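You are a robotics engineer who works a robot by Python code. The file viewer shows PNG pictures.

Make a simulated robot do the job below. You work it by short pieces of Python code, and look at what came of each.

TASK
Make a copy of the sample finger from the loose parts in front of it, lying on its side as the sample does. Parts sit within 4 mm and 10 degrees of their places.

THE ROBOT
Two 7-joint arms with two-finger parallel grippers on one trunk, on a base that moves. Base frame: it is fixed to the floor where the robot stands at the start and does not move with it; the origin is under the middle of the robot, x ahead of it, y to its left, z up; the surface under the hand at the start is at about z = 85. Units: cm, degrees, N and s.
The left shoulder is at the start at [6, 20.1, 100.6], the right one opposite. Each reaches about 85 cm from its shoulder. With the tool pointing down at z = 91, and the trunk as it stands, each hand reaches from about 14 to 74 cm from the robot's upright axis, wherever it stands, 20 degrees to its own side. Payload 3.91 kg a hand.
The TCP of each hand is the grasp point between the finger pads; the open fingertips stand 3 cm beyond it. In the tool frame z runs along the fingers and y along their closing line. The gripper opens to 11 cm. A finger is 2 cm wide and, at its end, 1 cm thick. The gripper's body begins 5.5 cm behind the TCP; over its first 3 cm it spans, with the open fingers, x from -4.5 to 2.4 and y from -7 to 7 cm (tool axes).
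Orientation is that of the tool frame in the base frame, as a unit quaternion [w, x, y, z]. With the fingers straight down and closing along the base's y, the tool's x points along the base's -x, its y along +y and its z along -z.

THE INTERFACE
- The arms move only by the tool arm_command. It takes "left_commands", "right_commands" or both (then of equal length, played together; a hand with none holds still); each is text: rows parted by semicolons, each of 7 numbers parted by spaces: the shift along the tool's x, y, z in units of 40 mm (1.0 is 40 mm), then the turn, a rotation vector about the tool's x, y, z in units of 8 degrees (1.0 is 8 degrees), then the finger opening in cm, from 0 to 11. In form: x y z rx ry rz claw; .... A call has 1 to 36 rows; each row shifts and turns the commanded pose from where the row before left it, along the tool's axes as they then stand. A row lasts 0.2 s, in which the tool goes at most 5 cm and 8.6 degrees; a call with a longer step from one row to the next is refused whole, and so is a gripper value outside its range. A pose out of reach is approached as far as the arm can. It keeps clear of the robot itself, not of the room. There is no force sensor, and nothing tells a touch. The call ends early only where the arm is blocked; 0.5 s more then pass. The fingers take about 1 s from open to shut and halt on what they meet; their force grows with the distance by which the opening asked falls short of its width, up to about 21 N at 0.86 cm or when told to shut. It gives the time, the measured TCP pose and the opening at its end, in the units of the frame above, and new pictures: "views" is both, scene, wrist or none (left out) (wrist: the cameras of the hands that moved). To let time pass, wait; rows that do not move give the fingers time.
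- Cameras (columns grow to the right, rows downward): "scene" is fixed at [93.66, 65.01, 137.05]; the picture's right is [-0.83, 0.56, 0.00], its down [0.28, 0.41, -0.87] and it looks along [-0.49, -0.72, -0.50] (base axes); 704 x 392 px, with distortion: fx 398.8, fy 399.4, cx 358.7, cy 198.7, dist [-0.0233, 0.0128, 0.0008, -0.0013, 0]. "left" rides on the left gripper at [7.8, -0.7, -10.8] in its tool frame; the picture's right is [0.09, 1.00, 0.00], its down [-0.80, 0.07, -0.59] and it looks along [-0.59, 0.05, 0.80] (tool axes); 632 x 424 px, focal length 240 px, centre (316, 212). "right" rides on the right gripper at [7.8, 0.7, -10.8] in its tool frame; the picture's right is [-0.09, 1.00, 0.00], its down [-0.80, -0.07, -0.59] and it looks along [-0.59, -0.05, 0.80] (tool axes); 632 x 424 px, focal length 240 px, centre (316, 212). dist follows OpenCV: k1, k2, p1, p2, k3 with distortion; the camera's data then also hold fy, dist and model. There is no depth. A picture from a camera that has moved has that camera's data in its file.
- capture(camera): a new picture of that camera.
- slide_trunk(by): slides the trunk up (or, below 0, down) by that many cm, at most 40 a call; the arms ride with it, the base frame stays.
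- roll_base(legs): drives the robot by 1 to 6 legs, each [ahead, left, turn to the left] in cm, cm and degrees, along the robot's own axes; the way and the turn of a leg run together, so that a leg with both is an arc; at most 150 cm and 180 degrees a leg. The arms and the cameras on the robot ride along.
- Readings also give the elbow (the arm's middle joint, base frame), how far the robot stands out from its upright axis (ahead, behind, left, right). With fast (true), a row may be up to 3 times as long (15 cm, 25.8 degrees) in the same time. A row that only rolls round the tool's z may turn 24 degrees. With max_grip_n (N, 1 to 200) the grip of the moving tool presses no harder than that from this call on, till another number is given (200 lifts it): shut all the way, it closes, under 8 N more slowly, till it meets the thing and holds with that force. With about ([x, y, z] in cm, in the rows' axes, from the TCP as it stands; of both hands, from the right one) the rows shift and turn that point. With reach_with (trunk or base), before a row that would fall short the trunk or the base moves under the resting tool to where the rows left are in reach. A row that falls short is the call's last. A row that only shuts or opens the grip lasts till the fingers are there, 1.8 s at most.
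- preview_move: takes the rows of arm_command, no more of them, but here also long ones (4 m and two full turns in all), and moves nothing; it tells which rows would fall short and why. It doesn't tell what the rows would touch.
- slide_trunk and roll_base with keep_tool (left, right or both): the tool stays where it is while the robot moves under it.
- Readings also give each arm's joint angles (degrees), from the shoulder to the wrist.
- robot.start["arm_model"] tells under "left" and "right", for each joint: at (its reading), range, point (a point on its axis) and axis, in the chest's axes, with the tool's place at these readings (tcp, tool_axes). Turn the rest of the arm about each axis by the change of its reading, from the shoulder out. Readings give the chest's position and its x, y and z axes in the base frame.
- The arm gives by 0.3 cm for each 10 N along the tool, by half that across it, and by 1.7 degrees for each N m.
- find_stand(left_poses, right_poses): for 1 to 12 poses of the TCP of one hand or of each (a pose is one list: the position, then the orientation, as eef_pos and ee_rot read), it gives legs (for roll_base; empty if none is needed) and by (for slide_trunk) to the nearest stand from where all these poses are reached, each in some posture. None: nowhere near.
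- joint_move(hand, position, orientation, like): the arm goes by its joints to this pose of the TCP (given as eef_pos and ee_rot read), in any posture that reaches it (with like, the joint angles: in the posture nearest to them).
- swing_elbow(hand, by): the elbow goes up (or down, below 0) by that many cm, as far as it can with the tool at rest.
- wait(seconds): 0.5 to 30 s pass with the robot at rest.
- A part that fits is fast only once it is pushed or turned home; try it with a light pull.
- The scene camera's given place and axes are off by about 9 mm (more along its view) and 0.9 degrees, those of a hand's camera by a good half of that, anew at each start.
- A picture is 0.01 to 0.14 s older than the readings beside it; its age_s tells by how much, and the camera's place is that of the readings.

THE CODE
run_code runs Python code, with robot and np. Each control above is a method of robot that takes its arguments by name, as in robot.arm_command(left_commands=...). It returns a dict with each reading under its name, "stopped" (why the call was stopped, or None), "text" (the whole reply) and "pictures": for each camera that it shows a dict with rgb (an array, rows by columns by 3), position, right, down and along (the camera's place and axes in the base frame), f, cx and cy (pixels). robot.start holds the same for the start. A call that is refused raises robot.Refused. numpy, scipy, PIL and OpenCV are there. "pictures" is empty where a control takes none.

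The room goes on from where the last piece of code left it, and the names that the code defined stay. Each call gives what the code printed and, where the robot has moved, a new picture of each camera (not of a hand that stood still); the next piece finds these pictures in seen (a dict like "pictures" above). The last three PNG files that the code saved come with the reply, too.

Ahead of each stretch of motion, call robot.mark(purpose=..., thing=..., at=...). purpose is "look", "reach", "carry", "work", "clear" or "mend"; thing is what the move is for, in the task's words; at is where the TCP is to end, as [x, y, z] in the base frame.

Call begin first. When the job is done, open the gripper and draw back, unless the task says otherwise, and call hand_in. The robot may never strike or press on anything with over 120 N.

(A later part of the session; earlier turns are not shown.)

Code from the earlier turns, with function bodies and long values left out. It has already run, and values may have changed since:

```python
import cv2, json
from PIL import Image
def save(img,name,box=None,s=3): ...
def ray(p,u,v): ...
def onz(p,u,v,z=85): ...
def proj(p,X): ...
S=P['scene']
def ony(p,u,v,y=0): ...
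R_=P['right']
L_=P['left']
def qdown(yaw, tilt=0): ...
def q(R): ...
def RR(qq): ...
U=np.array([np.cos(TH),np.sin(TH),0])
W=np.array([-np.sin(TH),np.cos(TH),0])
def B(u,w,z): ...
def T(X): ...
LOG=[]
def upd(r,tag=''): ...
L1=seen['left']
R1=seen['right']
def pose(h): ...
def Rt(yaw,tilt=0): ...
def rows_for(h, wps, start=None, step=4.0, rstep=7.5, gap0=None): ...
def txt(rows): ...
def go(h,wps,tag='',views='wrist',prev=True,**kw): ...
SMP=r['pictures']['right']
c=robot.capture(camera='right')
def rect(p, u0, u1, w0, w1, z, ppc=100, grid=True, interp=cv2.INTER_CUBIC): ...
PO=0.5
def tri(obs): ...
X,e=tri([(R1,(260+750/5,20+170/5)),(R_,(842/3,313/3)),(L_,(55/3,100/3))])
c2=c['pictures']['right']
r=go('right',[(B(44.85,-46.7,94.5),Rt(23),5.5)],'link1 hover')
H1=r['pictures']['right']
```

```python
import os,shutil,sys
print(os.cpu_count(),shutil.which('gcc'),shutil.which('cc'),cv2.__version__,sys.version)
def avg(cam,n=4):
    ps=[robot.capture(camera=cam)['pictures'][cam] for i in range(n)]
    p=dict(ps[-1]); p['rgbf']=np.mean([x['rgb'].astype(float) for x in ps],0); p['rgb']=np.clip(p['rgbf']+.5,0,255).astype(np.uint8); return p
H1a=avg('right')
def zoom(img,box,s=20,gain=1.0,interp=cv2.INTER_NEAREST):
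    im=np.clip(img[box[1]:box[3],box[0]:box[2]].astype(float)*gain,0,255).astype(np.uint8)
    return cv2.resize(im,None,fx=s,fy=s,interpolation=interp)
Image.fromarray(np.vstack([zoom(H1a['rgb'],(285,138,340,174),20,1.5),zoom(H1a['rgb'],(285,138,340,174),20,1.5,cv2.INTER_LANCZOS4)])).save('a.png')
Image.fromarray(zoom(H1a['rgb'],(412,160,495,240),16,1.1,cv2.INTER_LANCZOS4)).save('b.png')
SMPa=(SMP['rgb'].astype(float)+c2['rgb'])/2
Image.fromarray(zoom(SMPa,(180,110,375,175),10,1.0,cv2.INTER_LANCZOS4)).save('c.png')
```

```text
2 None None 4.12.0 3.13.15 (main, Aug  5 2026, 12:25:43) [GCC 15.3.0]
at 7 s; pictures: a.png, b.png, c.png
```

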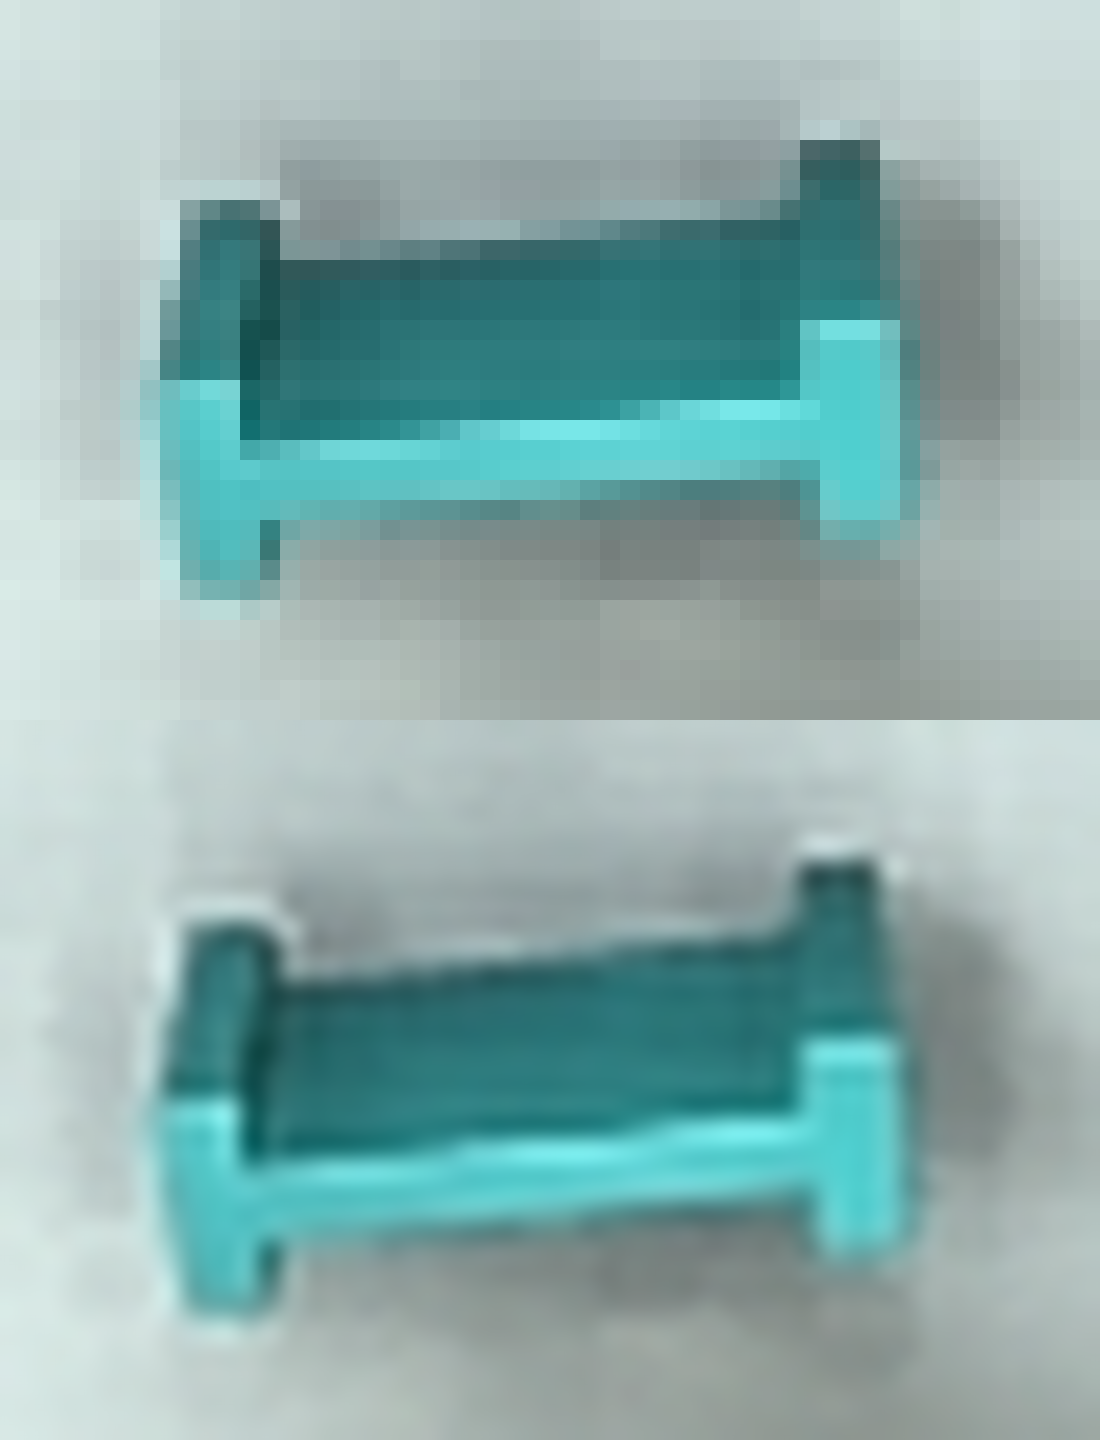

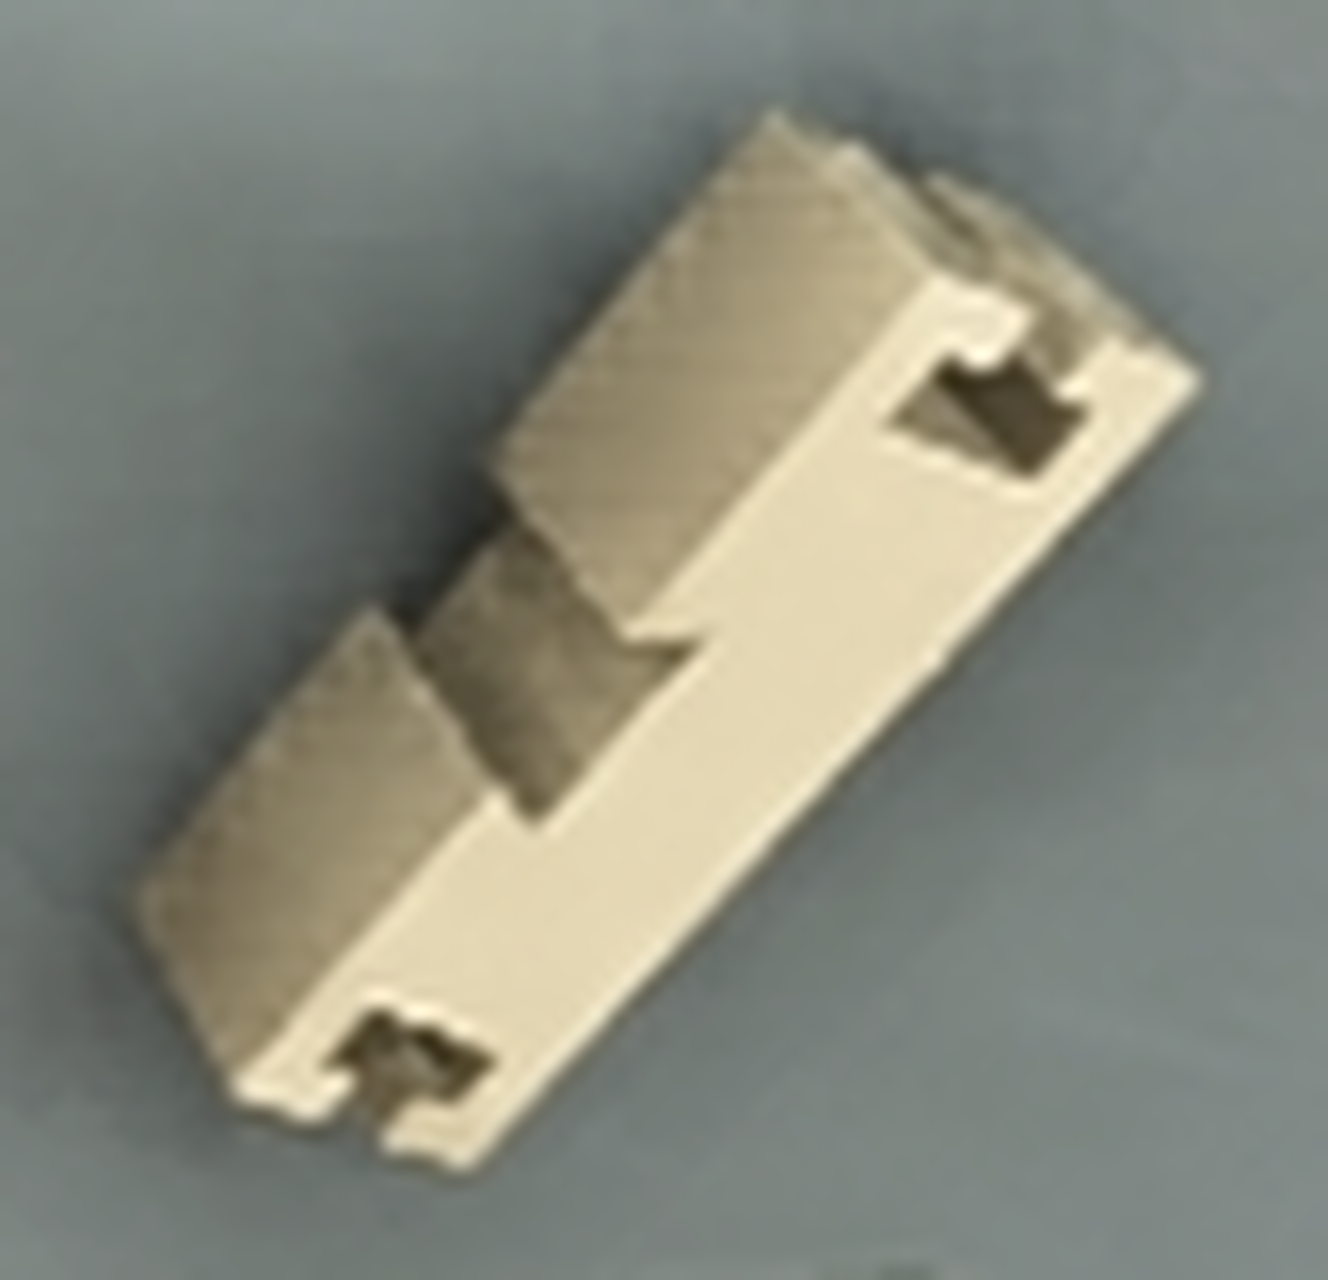

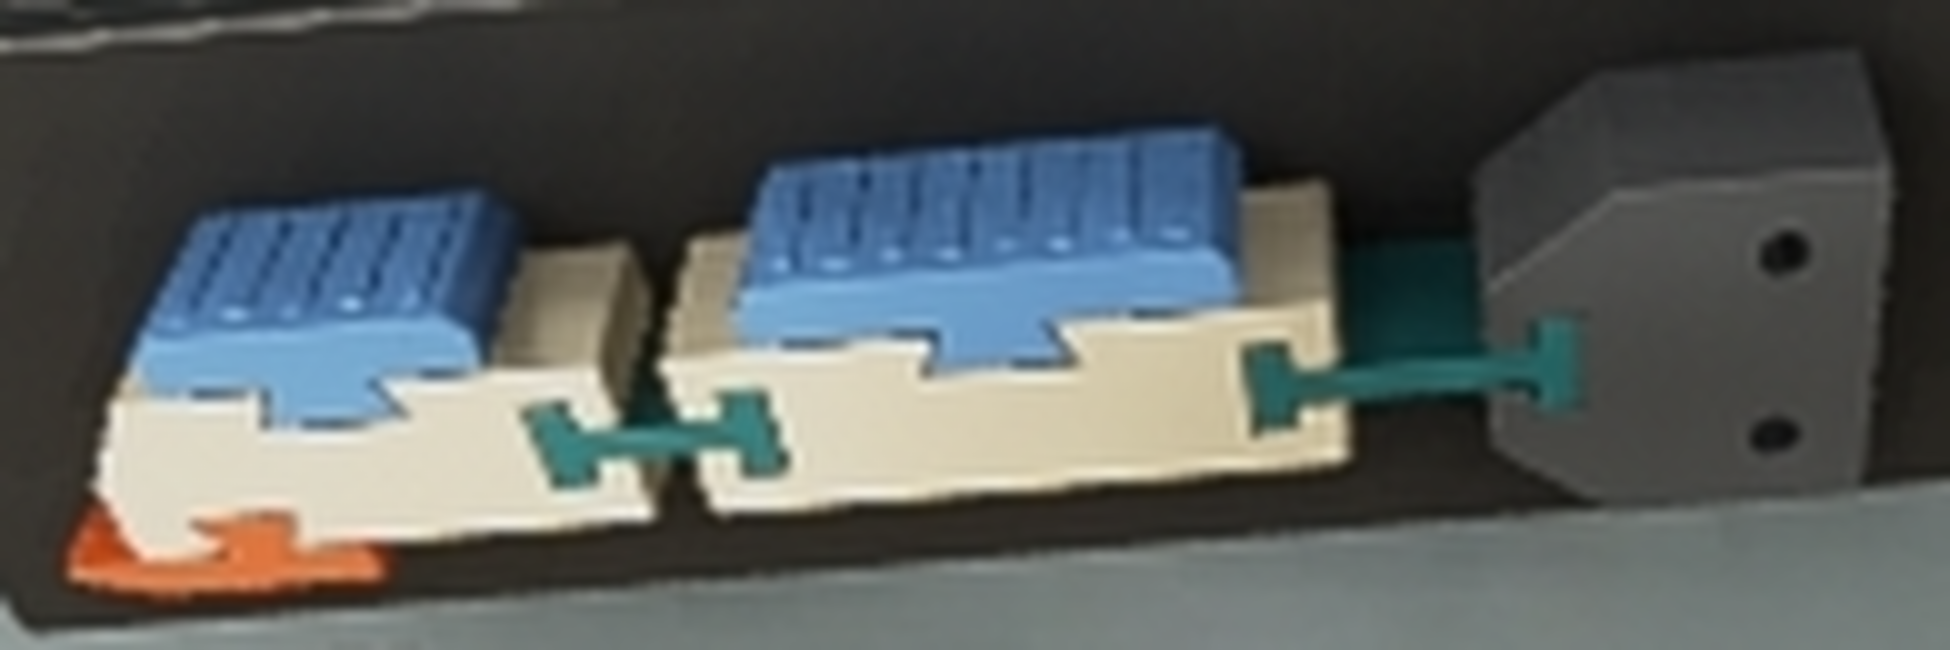

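```python
src=r'''
import numpy as np, cv2
from scipy.spatial.transform import Rotation as Rot
F,CX,CY=240.2,315.5,211.5
def fill(uv,x0,x1,y0,y1):
    # exact point sampling of a polygon on the integer grid
    ys=np.arange(y0,y1)[:,None]
    a=uv; b=np.roll(uv,-1,0)
    cross=(a[:,1]<=ys)!=(b[:,1]<=ys)
    ri,ei=np.nonzero(cross)
    t=(ys[ri,0]-a[ei,1])/(b[ei,1]-a[ei,1])
    xc=np.clip(np.ceil(a[ei,0]+t*(b[ei,0]-a[ei,0])).astype(int)-x0,0,x1-x0)
    acc=np.zeros((y1-y0,x1-x0+1),np.int8)
    np.add.at(acc,(ri,xc),1)
    return (np.cumsum(acc,1,dtype=np.int8)[:,:-1]&1).astype(bool)
def faces(poly,z0,z1):
    n=len(poly); lo=np.c_[poly,np.full(n,z0)]; hi=np.c_[poly,np.full(n,z1)]
    out=[(hi,np.array([0,0,1.])),(lo,np.array([0,0,-1.]))]
    for i in range(n):
        j=(i+1)%n; d=poly[j]-poly[i]; L=np.hypot(*d)+1e-12
        out.append((np.array([lo[i],lo[j],hi[j],hi[i]]),np.array([d[1]/L,-d[0]/L,0])))
    return out
def raster(objs,roi,ss):
    # objs: list of (faces, R, t) in the camera frame; labels count faces from 1
    x0,y0,x1,y1=roi; w,h=(x1-x0)*ss,(y1-y0)*ss
    lab=np.zeros((h,w),np.int32); iz=np.zeros((h,w),np.float32)
    xs=(((np.arange(w)+.5)/ss-.5+x0-CX)/F).astype(np.float32); ys=(((np.arange(h)+.5)/ss-.5+y0-CY)/F).astype(np.float32)
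    k=0
    for fs,R,t in objs:
        for V,n in fs:
            k+=1
            nc=R@n; Vc=V@R.T+t; d=nc@Vc[0]
            if d>=-1e-6 or Vc[:,2].min()<0.5: continue
            uv=(Vc[:,:2]/Vc[:,2:]*F+[CX-x0+.5,CY-y0+.5])*ss-.5
            a0,b0=max(0,int(uv[:,0].min())),max(0,int(uv[:,1].min()))
            a1,b1=min(w,int(uv[:,0].max())+2),min(h,int(uv[:,1].max())+2)
            if a1<=a0 or b1<=b0: continue
            m=fill(uv,a0,a1,b0,b1)
            z=xs[None,a0:a1]*np.float32(nc[0]/d)+(ys[b0:b1,None]*np.float32(nc[1]/d)+np.float32(nc[2]/d))
            m&=z>iz[b0:b1,a0:a1]
            lab[b0:b1,a0:a1][m]=k; iz[b0:b1,a0:a1][m]=z[m]
    return lab,k+1
_pc={}
def cover(lab,nl,ss):
    h,w=lab.shape[0]//ss,lab.shape[1]//ss
    key=(h,w,ss)
    if key not in _pc: _pc[key]=((np.arange(h*ss)//ss)[:,None]*w+(np.arange(w*ss)//ss)[None,:]).astype(np.int32)
    return (np.bincount((lab*(h*w)+_pc[key]).ravel(),minlength=nl*h*w).reshape(nl,h,w)/ss**2).astype(np.float32)
def psf(im,p):
    s1,a,s2=p
    g=cv2.GaussianBlur(im,(0,0),s1,borderType=cv2.BORDER_REPLICATE) if s1>0.05 else im
    return g+a*(g-cv2.GaussianBlur(g,(0,0),s2,borderType=cv2.BORDER_REPLICATE)) if a else g
def ycc(rgb):
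    rgb=np.asarray(rgb,np.float32); y=rgb@np.float32([.299,.587,.114])
    return np.stack([y,(rgb[...,2]-y)*.564,(rgb[...,0]-y)*.713],-1)
def rgb_(c):
    r=c[...,0]+c[...,2]/.713; b=c[...,0]+c[...,1]/.564
    return np.stack([r,(c[...,0]-.299*r-.114*b)/.587,b],-1)
PSF={'right':((0.35,0.4,1.0),(0.8,0,1)),'left':((0.9,0,1),(1.1,0,1))}
class Block:
    """one window of one picture; fn(params)->(objs, hiders)"""
    def __init__(s,img,cam,fn,ss=5,name='',mask=None,margin=6,roi=None):
        s.full=img;s.cam=cam;s.fn=fn;s.ss=ss;s.name=name;s.mask=mask;s.margin=margin;s.fixroi=roi;s.extra=0
    def setup(s,p):
        objs,hid=s.fn(p)
        V=np.vstack([np.vstack([f[0] for f in fs[:2]])@R.T+t for fs,R,t in objs]); uv=V[:,:2]/V[:,2:]*F+[CX,CY]
        m=s.margin
        s.roi=s.fixroi or (max(0,int(uv[:,0].min())-m),max(0,int(uv[:,1].min())-m),min(632,int(uv[:,0].max())+m+2),min(424,int(uv[:,1].max())+m+2))
        x0,y0,x1,y1=s.roi; h,w=y1-y0,x1-x0
        s.obs=ycc(s.full[y0:y1,x0:x1])
        s.ps=PSF[s.cam]
        if s.extra:
            s.obs=cv2.GaussianBlur(s.obs,(0,0),s.extra,borderType=cv2.BORDER_REPLICATE)
            s.ps=tuple((float(np.hypot(q[0],s.extra)),q[1],q[2]) for q in s.ps)
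        lab,nl=raster(objs,s.roi,s.ss); cov=cover(lab,nl,s.ss); s.nl=nl; s.lab=lab
        bw=2+int(s.cam=='left')+int(round(1.5*s.extra))
        edge=(cov.max(0)<0.97).astype(np.uint8)
        use=cv2.dilate(edge,cv2.getStructuringElement(cv2.MORPH_ELLIPSE,(2*bw+3,2*bw+3)))>0
        if hid:
            l2,n2=raster(objs+hid,s.roi,2); hm=cover((l2>=nl).astype(np.int32),2,2)[1]>0
            use&=~(cv2.dilate(hm.astype(np.uint8),np.ones((3,3),np.uint8))>0)
        if s.mask is not None: use&=s.mask[y0:y1,x0:x1]
        s.use=use
        yy,xx=np.mgrid[0:h,0:w].astype(np.float32)
        basis=[];pri=[]
        sp=7.0
        ub=use&(cov[0]>0.3)
        for gy in np.arange(0,h+sp,sp):
            for gx in np.arange(0,w+sp,sp):
                g=np.exp(-((xx-gx)**2+(yy-gy)**2)/(2*(.7*sp)**2))
                if (g*ub).max()>.45: basis.append((0,g));pri.append(25.)
        basis.append((0,np.ones_like(xx)));pri.append(1e3)
        for k in range(1,nl):
            a=cov[k].sum()
            if a<=0: continue
            basis.append((k,np.ones_like(xx)));pri.append(60.)
            if a>12:
                cx,cy=(cov[k]*xx).sum()/a,(cov[k]*yy).sum()/a
                basis+= [(k,(xx-cx)/10),(k,(yy-cy)/10)];pri+=[8.,8.]
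            if a>150:
                basis+= [(k,(xx-cx)**2/400),(k,(yy-cy)**2/400),(k,(xx-cx)*(yy-cy)/400)];pri+=[8.]*3
        fg=(1-cov[0])
        # one mean colour per object, faces differ from it
        own=np.zeros(nl,int)-1;k=1
        for i,(fs,R,t) in enumerate(objs): own[k:k+len(fs)]=i;k+=len(fs)
        raw=[cov[k]*g for k,g in basis]+[cov[own==i].sum(0) for i in range(len(objs))]; pri+=[1e3]*len(objs)
        A=[np.stack([psf(x.astype(np.float32),s.ps[c])[use] for x in raw],1).astype(float) for c in (0,1)]
        s.A=[A[0],A[1],A[1]]; s.pri=np.array(pri)
        s.col=np.zeros((nl,h,w,3),np.float32); s.wt=[];s.res=[];s.Ninv=[]
        s.sig=(5.,5.,5.)
        for c in range(3):
            y=s.obs[...,c][use].astype(float); wt=np.ones(len(y))/s.sig[c]**2
            for it in range(3):
                N=(s.A[c]*wt[:,None]).T@s.A[c]+np.diag(1/s.pri**2)
                Ni=np.linalg.inv(N); co=Ni@(s.A[c].T@(wt*y)); res=y-s.A[c]@co
                if it<2: wt=1/s.sig[c]**2/(1+(res/(3.5*s.sig[c]))**2)
            s.wt.append(wt);s.res.append(res);s.Ninv.append(Ni)
            for (k,g),v in zip(basis,co): s.col[k,:,:,c]+=g*v
            for i in range(len(objs)): s.col[own==i,:,:,c]+=co[len(basis)+i]
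        s.cov=cov
        s.cost=sum((12.25*np.log1p((r/(3.5*sg))**2)).sum() for r,sg in zip(s.res,s.sig))
        s.rms=[float(np.sqrt((r**2).mean())) for r in s.res]
    def image(s,objs):
        lab,nl=raster(objs,s.roi,s.ss); cov=cover(lab,nl,s.ss)
        im=np.einsum('khw,khwc->hwc',cov,s.col)
        return np.stack([psf(np.ascontiguousarray(im[...,c]),s.ps[min(c,1)]) for c in range(3)],-1)
    def normal(s,p,free,steps):
        objs0,_=s.fn(p)
        def verts(objs): return np.vstack([np.vstack([f[0] for f in fs[:2]])@R.T+t for fs,R,t in objs])
        def uvs(objs): V=verts(objs); return V[:,:2]/V[:,2:]*F
        uv0=uvs(objs0); D=[];idx=[]
        for i,k in enumerate(free):
            q=dict(p);q[k]+=1e-4; d=(uvs(s.fn(q)[0])-uv0).ravel()/1e-4
            if np.abs(d).max()>1e-6: D.append(d);idx.append(i)
        J=[]
        for d,i in zip(D,idx):
            k=free[i]; e=0.3/np.abs(d).max()
            qa=dict(p);qa[k]+=e;qb=dict(p);qb[k]-=e
            J.append((s.image(s.fn(qa)[0])-s.image(s.fn(qb)[0]))[s.use]/(2*e))
        H=np.zeros((len(free),)*2);g=np.zeros(len(free))
        if not J: return H,g
        J=np.array(J,float)
        for c in range(3):
            Jc=J[:,:,c].T; Jw=Jc*s.wt[c][:,None]; M=Jw.T@s.A[c]
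            H[np.ix_(idx,idx)]+=Jw.T@Jc-M@s.Ninv[c]@M.T; g[idx]+=Jw.T@s.res[c]
        return H/4,g/4
    def view(s,p,z=10,gain=1.0):
        s.setup(p); objs,_=s.fn(p); im=s.image(objs)
        lab,_=raster(objs,s.roi,z)
        o=cv2.resize(np.clip(rgb_(s.obs)*gain,0,255).astype(np.uint8),None,fx=z,fy=z,interpolation=cv2.INTER_CUBIC)
        e=np.zeros(lab.shape,bool); e[1:]|=lab[1:]!=lab[:-1]; e[:,1:]|=lab[:,1:]!=lab[:,:-1]
        o[e]=(255,0,0)
        d=np.clip(128+3*(s.obs-im)[...,0],0,255); d[~s.use]=90
        d=cv2.resize(d.astype(np.uint8),None,fx=z,fy=z,interpolation=cv2.INTER_NEAREST)
        return np.hstack([o,np.dstack([d]*3)])
def solve(blocks,p,free,prior,iters=4,extra=None,resfn=None,verbose=True):
    # prior: name->(mean,sigma)
    p=dict(p); n=len(free)
    for it in range(iters):
        H=np.zeros((n,n));g=np.zeros(n)
        for b in blocks:
            b.extra=(extra[it] if extra and it<len(extra) else 0)
            b.setup(p); h,gg=b.normal(p,free,None); H+=h;g+=gg
        if resfn:
            r0=resfn(p);J=[]
            for k in free:
                q=dict(p);q[k]+=1e-5;J.append((resfn(q)-r0)/1e-5)
            J=np.array(J).T;H+=J.T@J;g-=J.T@r0
        for i,k in enumerate(free):
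            m,sg=prior[k];H[i,i]+=1/sg**2;g[i]+=(m-p[k])/sg**2
        C=np.linalg.inv(H);d=C@g
        for i,k in enumerate(free): p[k]+=d[i]
        if verbose: print(it,'rms',[round(b.rms[0],1) for b in blocks],'step/sd %.1f'%np.max(np.abs(d)/np.sqrt(np.diag(C))))
    for b in blocks: b.extra=0
    return p,dict(zip(free,np.sqrt(np.diag(C)))),C
def tile(ims,W=1900):
    rows=[];cur=[];w=0
    for im in ims:
        if cur and w+im.shape[1]>W: rows.append(cur);cur=[];w=0
        cur.append(im);w+=im.shape[1]+6
    rows.append(cur)
    Wm=max(sum(i.shape[1]+6 for i in r) for r in rows)
    out=np.zeros((sum(max(i.shape[0] for i in r)+6 for r in rows),Wm,3),np.uint8);y=0
    for r in rows:
        x=0
        for i in r: out[y:y+i.shape[0],x:x+i.shape[1]]=i;x+=i.shape[1]+6
        y+=max(i.shape[0] for i in r)+6
    return out
'''
open('fitlib.py','w').write(src)
FL={}; exec(src,FL)
tile=FL['tile']
def zg(img,box,s=20,gain=1.0):
    im=zoom(img,box,s,gain,cv2.INTER_CUBIC).copy()
    for x in range((box[0]+4)//5*5,box[2],5):
        cv2.putText(im,str(x),(int((x-box[0]+.5)*s)-14,12),0,.42,(255,255,0),1)
        for y in range((box[1]+4)//5*5,box[3],5):
            cv2.drawMarker(im,(int((x-box[0]+.5)*s),int((y-box[1]+.5)*s)),(255,0,255),cv2.MARKER_CROSS,7,1)
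    for y in range((box[1]+4)//5*5,box[3],5): cv2.putText(im,str(y),(0,int((y-box[1]+.5)*s)+4),0,.42,(255,255,0),1)
    return im
Image.fromarray(tile([zg(SMPa,(198,166,240,212),15,1.4),zg(SMPa,(385,152,427,198),15,1.4),zg(H1a['rgb'],(238,164,280,210),15,1.4),zg(H1a['rgb'],(342,155,384,201),15,1.4)],1300)).save('a.png')
print(Rot.from_quat([-0.074,0.997,-0.002,0.004]).inv().apply([H1['position']-r['right_eef_pos'],H1['right'],H1['down'],H1['along']]))
for l in LOG:
    Ri=RR(l['rot']).inv(); p=l['p']; print(l['cam'],Ri.apply([p['position']-l['pos'],p['right'],p['down'],p['along']]).round(4).tolist())
```

```text
[[ 7.69867616e+00  6.46616775e-01 -1.09325556e+01]
 [-8.77026337e-02  9.96071138e-01 -6.90402949e-04]
 [-8.02432390e-01 -7.10680657e-02 -5.92632331e-01]
 [-5.90236000e-01 -5.13715729e-02  8.05602896e-01]]
right [[7.7618, 0.7318, -10.8931], [-0.0873, 0.9962, 0.0006], [-0.8019, -0.0699, -0.5932], [-0.591, -0.0523, 0.805]]
left [[7.8034, -0.58, -10.8289], [0.0883, 0.9961, -0.0025], [-0.7985, 0.0692, -0.598], [-0.5955, 0.0548, 0.8015]]
right [[7.7684, 0.8326, -10.7913], [-0.0871, 0.9962, -0.0006], [-0.8009, -0.0704, -0.5947], [-0.5923, -0.0513, 0.804]]
right [[7.6987, 0.6466, -10.9326], [-0.0877, 0.9961, -0.0007], [-0.8024, -0.0711, -0.5926], [-0.5902, -0.0514, 0.8056]]
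at 7 s; pictures: a.png
```

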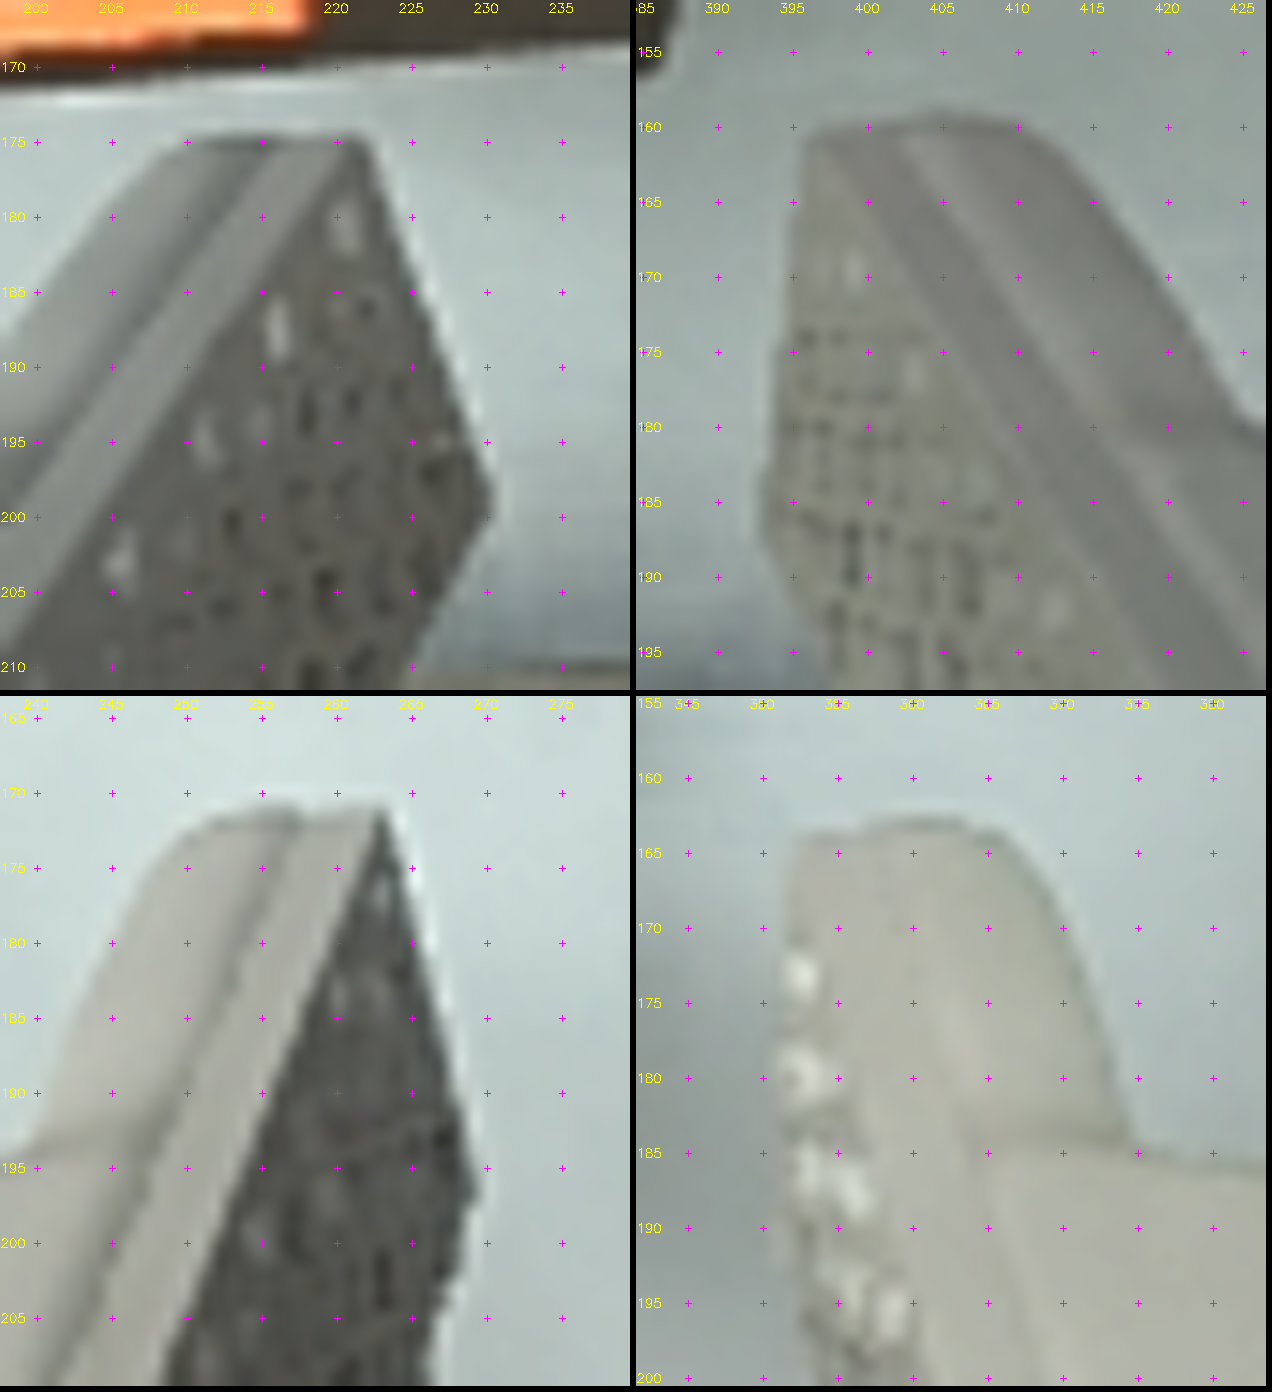

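```python
Block,solve,faces=FL['Block'],FL['solve'],FL['faces']
MT=np.array([U,W,[0,0,1.]])  # base -> table
def orth(M):
    a,_,b=np.linalg.svd(M);return a@b
CAM0={'right':(np.array([7.77,0.70,-10.83]),orth(np.array([[-0.0873,0.9962,0],[-0.8015,-0.0702,-0.5938],[-0.5915,-0.0518,0.8046]]).T)),
      'left':(np.array([7.77,-0.70,-10.83]),orth(np.array([[0.0873,0.9962,0],[-0.8015,0.0702,-0.5938],[-0.5915,0.0518,0.8046]]).T))}
PIC={}; prm={}; prior={}
def addp(k,v,s): prm[k]=v; prior[k]=(v,s)
def addpic(name,cam,p,pos=None,rot=None,gap=None):
    Rc=orth(np.array([p['right'],p['down'],p['along']]).T); Rt_=Rc@CAM0[cam][1].T
    if rot is not None: Rt_=orth(1.3*Rt_+RR(rot).as_matrix())
    t=np.array(p['position'])-Rt_@CAM0[cam][0]
    if pos is not None: t=(t+np.array(pos))/2
    PIC[name]=dict(cam=cam,img=p.get('rgbf',p['rgb']),R=MT@Rt_,t=MT@t,gap=gap,p=p)
    for i in range(6): addp(f'{name}_{i}',0.,0.04 if i<3 else 0.0012)
def v3(p,k,o=0): return np.array([p[f'{k}{o}'],p[f'{k}{o+1}'],p[f'{k}{o+2}']])
def rv(v): return cv2.Rodrigues(np.array(v,float))[0]
def toolpose(p,name):
    c=PIC[name]; return rv(v3(p,name+'_',3))@c['R'],c['t']+v3(p,name+'_')
def camtool(p,cam):
    k=cam[0]+'c'; return rv(v3(p,k,3))@CAM0[cam][1],CAM0[cam][0]+v3(p,k)
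def campose(p,name):
    R,t=toolpose(p,name);Rc,tc=camtool(p,PIC[name]['cam']);return R@Rc,t+R@tc
def campic(name,p=None):
    R,t=campose(p or prm,name);R=MT.T@R
    return dict(position=MT.T@t,right=R[:,0],down=R[:,1],along=R[:,2],f=240.2,cx=316.,cy=212.,rgb=np.clip(PIC[name]['img'],0,255).astype(np.uint8))
for c in 'rl':
    for i in range(6): addp(f'{c}c{i}',0.,0.35 if i<3 else 0.007)
addp('zt',85.,0.5)
for k,v in dict(H=2.0,wn=.4,dl=.4,wc=1.02,dc=.47,Lb=6.2,Wb=1.8,dm=1.1,df=1.45,dd=.45,L1=3.1,L2=2.28,wh=.95,th=.4,tw=.3,Hl=2.0,
   Lk=3.6,Wk=3.6,ck=1.15,ek=1.8,Lt=5.2,xt=2.6,t1=4.5,t2=.05,t3=5.1,xn=3.95,nm=.7,nf=1.0,nd=.4,
   P1=4.55,P2=3.1,pt=.62,pc=.22,pm=1.02,pf=1.32,pd=.45,Hp=2.0).items(): addp(k,v,0.15)
def tslot(p,x,s):
    # slot opening at x, running inward by sign s; listed for a CCW outline
    a,b,c,d=p['wn']/2,p['dl'],p['wc']/2,p['dl']+p['dc']
    return [(x+s*i,s*j) for i,j in [(0,a),(b,a),(b,c),(d,c),(d,-c),(b,-c),(b,-a),(0,-a)]]
def shape(p,k):
    if k=='long' or k=='mid':
        L,w=p['Lb']/2,p['Wb']/2
        o=[(-L,-w),(-p['dm']/2,-w),(-p['df']/2,-w+p['dd']),(p['df']/2,-w+p['dd']),(p['dm']/2,-w),(L,-w)]+tslot(p,L,-1)+[(L,w),(-L,w)]+tslot(p,-L,1);h=p['H']
    elif k in('link1','link2'):
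        L=p['L'+k[-1]]/2;a=p['wh']/2;b=p['tw']/2;i=L-p['th']
        o=[(-L,-a),(-i,-a),(-i,-b),(i,-b),(i,-a),(L,-a),(L,a),(i,a),(i,b),(-i,b),(-i,a),(-L,a)];h=p['Hl']
    elif k=='base':  # origin at the slot's mouth
        w=p['Wk']/2;e=p['ek']/2
        o=[(-p['Lk'],-w),(-p['ck'],-w),(0,-e)]+tslot(p,0,-1)+[(0,e),(-p['ck'],w),(-p['Lk'],w)];h=p['H']
    elif k=='tip':  # origin at the slot's mouth
        w=p['Wb']/2;x=p['xt'];n=p['xn']
        o=[(0,-w),(x-p['dm']/2,-w),(x-p['df']/2,-w+p['dd']),(x+p['df']/2,-w+p['dd']),(x+p['dm']/2,-w),(p['t1'],-w),(p['Lt'],p['t2']),(p['t3'],w),(n+p['nm']/2,w),(n+p['nf']/2,w-p['nd']),(n-p['nf']/2,w-p['nd']),(n-p['nm']/2,w),(0,w)]+tslot(p,0,1);h=p['H']
    elif k in('pad1','pad2'):  # origin on the back face, dovetail to +y
        L=p['P'+k[-1]]/2;t=p['pt'];c=p['pc']
        o=[(-L,0),(-L,-t+c),(-L+c,-t),(L-c,-t),(L,-t+c),(L,0),(p['pm']/2,0),(p['pf']/2,p['pd']),(-p['pf']/2,p['pd']),(-p['pm']/2,0)];h=p['Hp']
    elif k=='nail':  # origin on the back face, dovetail to -y
        o=[(-p['n1'],0),(-p['qm']/2,0),(-p['qf']/2,-p['qd']),(p['qf']/2,-p['qd']),(p['qm']/2,0),(p['n2'],0),(p['n2'],p['n3']),(p['n4'],p['nt']),(-p['n1'],p['nt'])];h=p['Hn']
    return np.array(o),h
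for k,v in dict(n1=1.15,n2=1.85,n3=.15,n4=.7,nt=.4,qm=.62,qf=.9,qd=.4,Hn=2.0).items(): addp(k,v,.15)
def rz(a): c,s=np.cos(a),np.sin(a);return np.array([[c,-s,0],[s,c,0],[0,0,1.]])
def addpose(k,u,w,yaw,s=0.5): addp(k+'.u',u,s);addp(k+'.w',w,s);addp(k+'.a',np.radians(yaw),0.15)
def ppose(p,k): return rz(p[k+'.a']),np.array([p[k+'.u'],p[k+'.w'],p.get(k+'.z',p['zt'])])
def getpose(k,p=None): p=p or prm; return np.array([p[k+'.u'],p[k+'.w'],np.degrees(p[k+'.a'])])
def hiders(p,name):
    c=PIC[name];Rc,tc=camtool(p,c['cam']);g=c['gap']/2;out=[]
    def box(x0,x1,y0,y1,z0,z1): return (faces(np.array([(x0,y0),(x1,y0),(x1,y1),(x0,y1)]),z0,z1),Rc.T,-Rc.T@tc)
    for s in(1,-1):
        y=sorted([s*g,s*(g+1.05)]);out.append(box(-1.05,1.05,*y,-6,3.05))
        y=sorted([s*g,s*(g+1.9)]);out.append(box(-1.1,1.1,*y,-6,0.6))
    out.append(box(-4.5,2.5,-7,7,-8,-5.4))
    return out
def held(p,k,name):
    # pose of a held part: in the tool frame, near HELD[k]
    R0,t0=HELD[k];return rv(v3(p,k+'.h',3))@R0,t0+v3(p,k+'.h')
HELD={}
def mk(name,parts,**kw):
    # parts: list of (shape, pose key); a pose key in HELD rides with the tool
    def fn(p):
        Rc,tc=campose(p,name);objs=[]
        for sh,k in parts:
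            o,h=shape(p,sh)
            if k in HELD:
                R,t=held(p,k,name);Rk,tk=camtool(p,PIC[name]['cam']);objs.append((faces(o,0,h),Rk.T@R,Rk.T@(t-tk)))
            else:
                R,t=k(p) if callable(k) else ppose(p,k);objs.append((faces(o,0,h),Rc.T@R,Rc.T@(t-tc)))
        return objs,hiders(p,name)
    return Block(PIC[name]['img'],PIC[name]['cam'],fn,name=name,**kw)
addpic('r0','right',R_,robot.start['right_eef_pos'],robot.start['right_ee_rot'],11.03)
addpic('r1','right',R1,[35.01,-55.44,111.96],[-0.001,0.124,0.992,0.001],11.03)
addpic('rs','right',dict(SMP,rgbf=SMPa),LOG[2]['pos'],LOG[2]['rot'],11.03)
addpic('r2','right',H1a,LOG[3]['pos'],LOG[3]['rot'],5.49)
FPT={'right':[((1,-5.515,3),(222.2,174.3)),((-1,-5.515,3),(230.7,199.5)),((1,5.515,3),(395.6,160.3)),((-1,5.515,3),(392.6,187.0)),((1,-2.745,3),(263.2,171.0)),((-1,-2.745,3),(269.5,196.8)),((1,2.745,3),(351.8,163.6))],'left':[]}
addp('fw',1.0,0.05);addp('fz',3.0,0.05);addp('fg',0.,0.03)
def fres(p):
    out=[]
    for cam in FPT:
        Rc,tc=camtool(p,cam)
        for X,uv in FPT[cam]:
            X=np.array([X[0]*p['fw'],X[1]+np.sign(X[1])*p['fg'],p['fz']]);x=Rc.T@(X-tc)
            out+=list((x[:2]/x[2]*240.2+[315.5,211.5]-uv)/0.4)
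    return np.array(out)
print((fres(prm)*.4).round(1))
fr=[f'rc{i}' for i in range(6)]+['fw','fz','fg']
prm,sd,C=solve([],prm,fr,prior,resfn=fres)
print({k:(round(prm[k],4),round(sd[k],4)) for k in fr});print((fres(prm)*.4).round(1))
Image.fromarray(np.hstack([rect(campic(n),41,50,-50,-29,87,45) for n in('r0','r1')])).save('a.png')
Image.fromarray(np.hstack([rect(campic(n),41,50,-50,-29,87,45) for n in('r2',)]+[rect(campic(n),43,52,-16,-6,87,45) for n in('r1','r2')])).save('b.png')
Image.fromarray(np.hstack([rect(campic(n),56,65,-32,-16,87,55) for n in('r0','r1')])).save('c.png')
```

```text
[6.3 0.7 6.5 1.2 6.8 0.8 6.1 1.8 7.7 0.6 7.2 1.  5.7 1.1]
0 rms [] step/sd 4.1
1 rms [] step/sd 0.0
2 rms [] step/sd 0.0
3 rms [] step/sd 0.0
{'rc0': (np.float64(-0.0374), np.float64(0.0993)), 'rc1': (np.float64(0.3997), np.float64(0.0973)), 'rc2': (np.float64(-0.1481), np.float64(0.0987)), 'rc3': (np.float64(-0.0022), np.float64(0.0051)), 'rc4': (np.float64(0.0), np.float64(0.0065)), 'rc5': (np.float64(0.0007), np.float64(0.0031)), 'fw': (np.float64(0.9817), np.float64(0.0123)), 'fz': (np.float64(3.003), np.float64(0.0495)), 'fg': (np.float64(0.0595), np.float64(0.0219))}
[-0.5  0.1 -0.   0.   0.2 -0.2 -0.   0.2  0.6 -0.1  0.4 -0.3 -0.5  0.2]
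at 7 s; pictures: a.png, b.png, c.png
```

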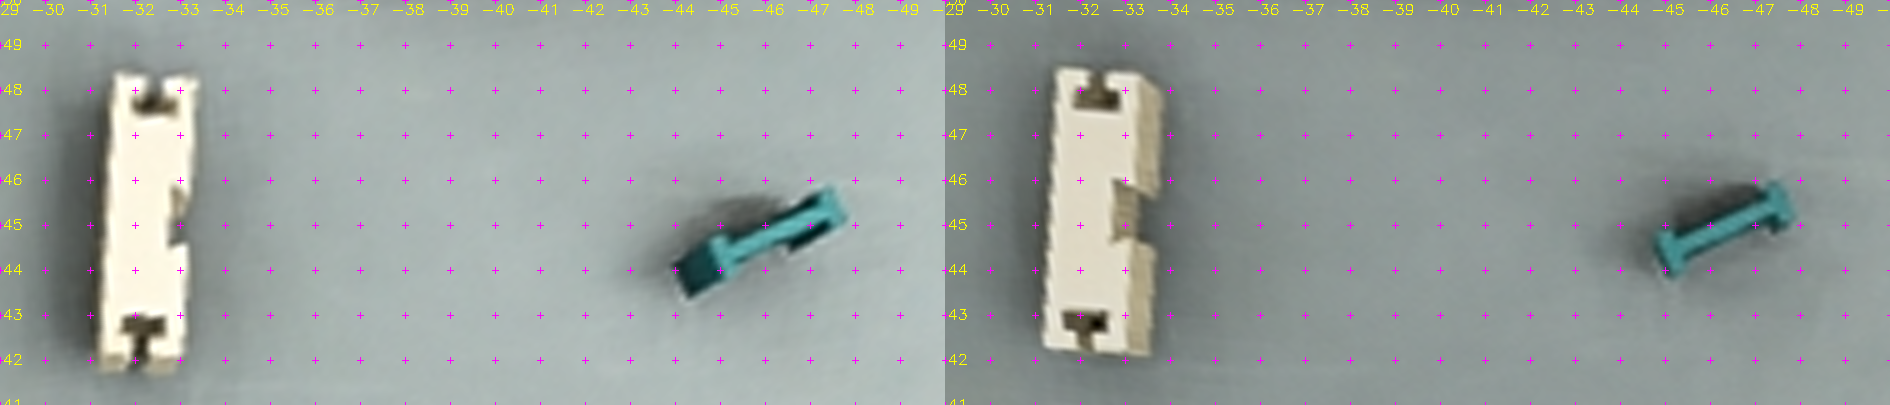

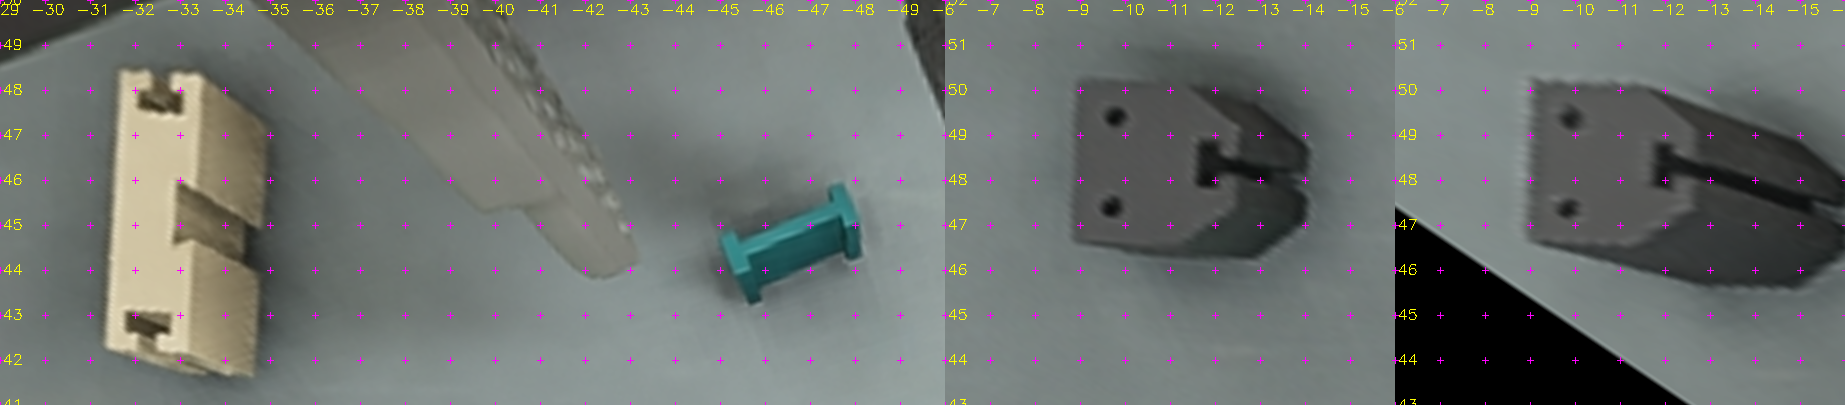

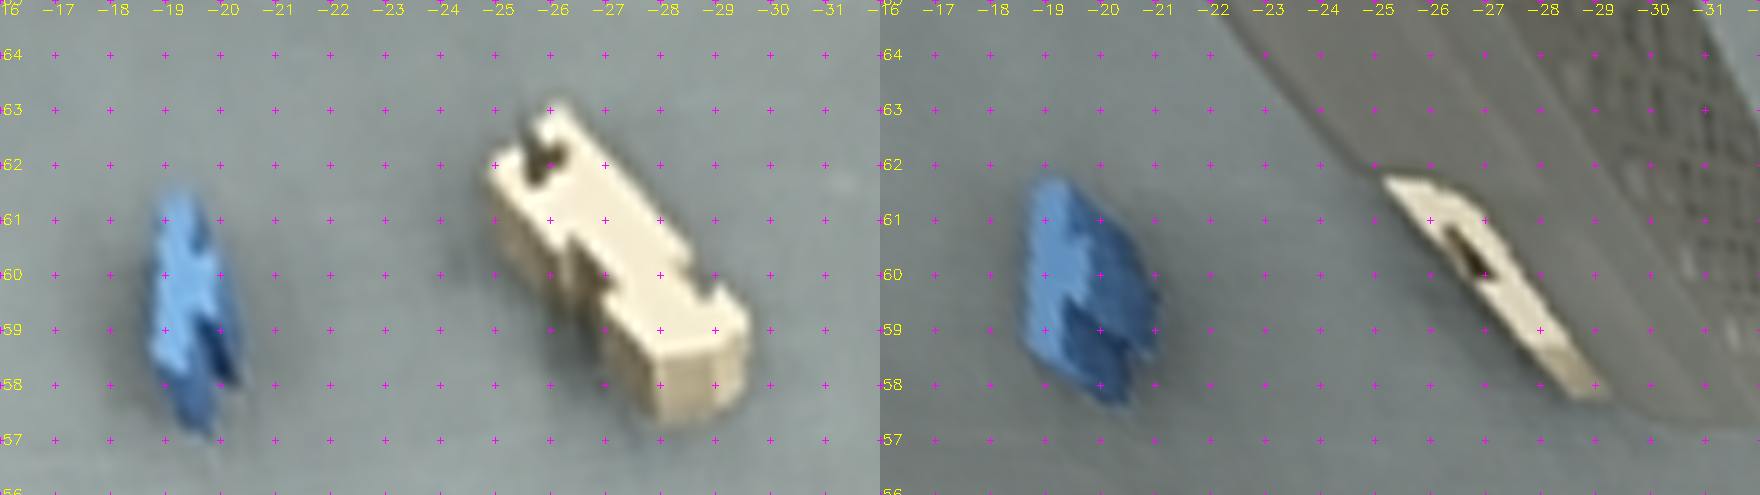

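```python
import time
addpose('long0',45.3,-32.25,-2.5);addpose('link10',44.9,-46.4,-67);addpose('base0',48.35,-12.55,-92);addpose('tip0',62.55,-25.5,-137.7);addpose('pad20',60.0,-19.4,177)
BL=[mk(n,[('long','long0')]) for n in('r0','r1','r2')]+[mk(n,[('link1','link10')]) for n in('r0','r1','r2')]+[mk(n,[('base','base0')]) for n in('r1','r2')]+[mk('r0',[('tip','tip0')]),mk('r0',[('pad2','pad20')]),mk('r1',[('pad2','pad20')])]
def PK(*ks): return [k+s for k in ks for s in('.u','.w','.a')]
def PP(*ns): return [f'{n}_{i}' for n in ns for i in range(6)]
RC=[f'rc{i}' for i in range(6)];LC=[f'lc{i}' for i in range(6)]
t0=time.time()
fr=RC+['fw','fz','fg','zt','H','Hl','Hp']+PK('long0','link10','base0','tip0','pad20')+PP('r0','r1','r2')
prm,sd,C=solve(BL,prm,fr,prior,iters=4,extra=[1.2,0.8],resfn=fres)
print(time.time()-t0)
def show(ks,sd): print('  '.join('%s=%.3f(%.3f)'%(k,*( (np.degrees(prm[k]),np.degrees(sd[k])) if k.endswith('.a') or k[-1] in '345' and (k[:2] in('rc','lc') or k[-2] in '_h') else (prm[k],sd[k]))) for k in ks))
show(fr,sd)
Image.fromarray(tile([b.view(prm,8) for b in BL])).save('a.png')
```

```text
0 rms [4.8, 2.4, 7.3, 3.5, 3.9, 3.5, 3.2, 2.3, 3.0, 2.9, 1.6] step/sd 6.7
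1 rms [3.0, 3.0, 4.8, 4.3, 3.4, 3.3, 2.0, 2.8, 3.7, 2.1, 2.2] step/sd 3.6
2 rms [8.0, 6.9, 6.8, 10.0, 7.0, 5.9, 3.3, 3.6, 8.3, 5.0, 4.9] step/sd 2.0
3 rms [7.9, 6.9, 6.6, 9.7, 7.0, 5.3, 3.3, 3.3, 8.4, 4.9, 4.4] step/sd 1.2
12.03641939163208
rc0=-0.066(0.006)  rc1=0.455(0.005)  rc2=-0.112(0.026)  rc3=0.084(0.011)  rc4=-0.005(0.011)  rc5=0.004(0.016)  fw=0.979(0.011)  fz=2.984(0.030)  fg=0.045(0.011)  zt=84.934(0.035)  H=1.934(0.004)  Hl=1.851(0.008)  Hp=1.907(0.021)  long0.u=45.330(0.024)  long0.w=-32.363(0.024)  long0.a=-2.914(0.032)  link10.u=45.019(0.025)  link10.w=-46.492(0.024)  link10.a=-65.993(0.097)  base0.u=48.275(0.026)  base0.w=-12.638(0.026)  base0.a=-92.051(0.099)  tip0.u=62.687(0.027)  tip0.w=-25.569(0.026)  tip0.a=-138.657(0.114)  pad20.u=60.054(0.030)  pad20.w=-19.489(0.027)  pad20.a=177.500(0.323)  r0_0=0.010(0.025)  r0_1=0.032(0.024)  r0_2=0.035(0.025)  r0_3=-0.031(0.024)  r0_4=-0.023(0.032)  r0_5=-0.080(0.022)  r1_0=0.002(0.025)  r1_1=-0.041(0.024)  r1_2=-0.028(0.025)  r1_3=-0.030(0.018)  r1_4=0.079(0.029)  r1_5=0.016(0.019)  r2_0=-0.014(0.024)  r2_1=0.012(0.024)  r2_2=-0.007(0.024)  r2_3=-0.028(0.014)  r2_4=-0.091(0.029)  r2_5=0.033(0.019)
at 7 s; pictures: none, as the robot has not moved
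```

```python
addpose('smp',82.4,-50.9,-90.3);addp('smp.z',87.95,0.5)
addp('cl',0.04,0.05)
def rel(par,x,y,a=0):
    def f(p):
        R,t=par(p) if callable(par) else ppose(p,par)
        return R@rz(a),t+R@np.array([x(p),y(p),0])
    return f
Z=lambda p:0.
hc=lambda p:p['dl']+p['dc']/2   # centre of a slot's cavity from its mouth
g1=lambda p:p['L1']-p['th']-2*hc(p)
g2=lambda p:p['L2']-p['th']-2*hc(p)
def chain(root):
    d={}
    d['base']=rel(root,Z,Z)
    d['link1']=rel(root,lambda p:g1(p)/2,Z)
    d['long']=rel(root,lambda p:g1(p)+p['Lb']/2,Z)
    d['link2']=rel(root,lambda p:g1(p)+p['Lb']+g2(p)/2,Z)
    d['tip']=rel(root,lambda p:g1(p)+p['Lb']+g2(p),Z)
    d['pad1']=rel(d['long'],Z,lambda p:-p['Wb']/2-p['cl'])
    d['pad2']=rel(d['tip'],lambda p:p['xt'],lambda p:-p['Wb']/2-p['cl'])
    d['nail']=rel(d['tip'],lambda p:p['xn'],lambda p:p['Wb']/2+p['cl'])
    return d
BS=mk('rs',list(chain('smp').items()),ss=4)
prm,sd,C=solve([BS],prm,PK('smp')+['smp.z'],prior,iters=4,extra=[2,1.2,0.8]);show(PK('smp')+['smp.z'],sd)
Image.fromarray(tile([b.view(prm,8) for b in BL])).save('a.png')
v=BS.view(prm,9);Image.fromarray(np.vstack(np.hsplit(v,2))).save('b.png')
```

```text
0 rms [4.4] step/sd 7.7
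1 rms [5.9] step/sd 8.4
2 rms [5.3] step/sd 4.0
3 rms [10.4] step/sd 2.2
smp.u=82.567(0.002)  smp.w=-50.900(0.001)  smp.a=-90.303(0.009)  smp.z=88.090(0.003)
at 7 s; pictures: b.png
```

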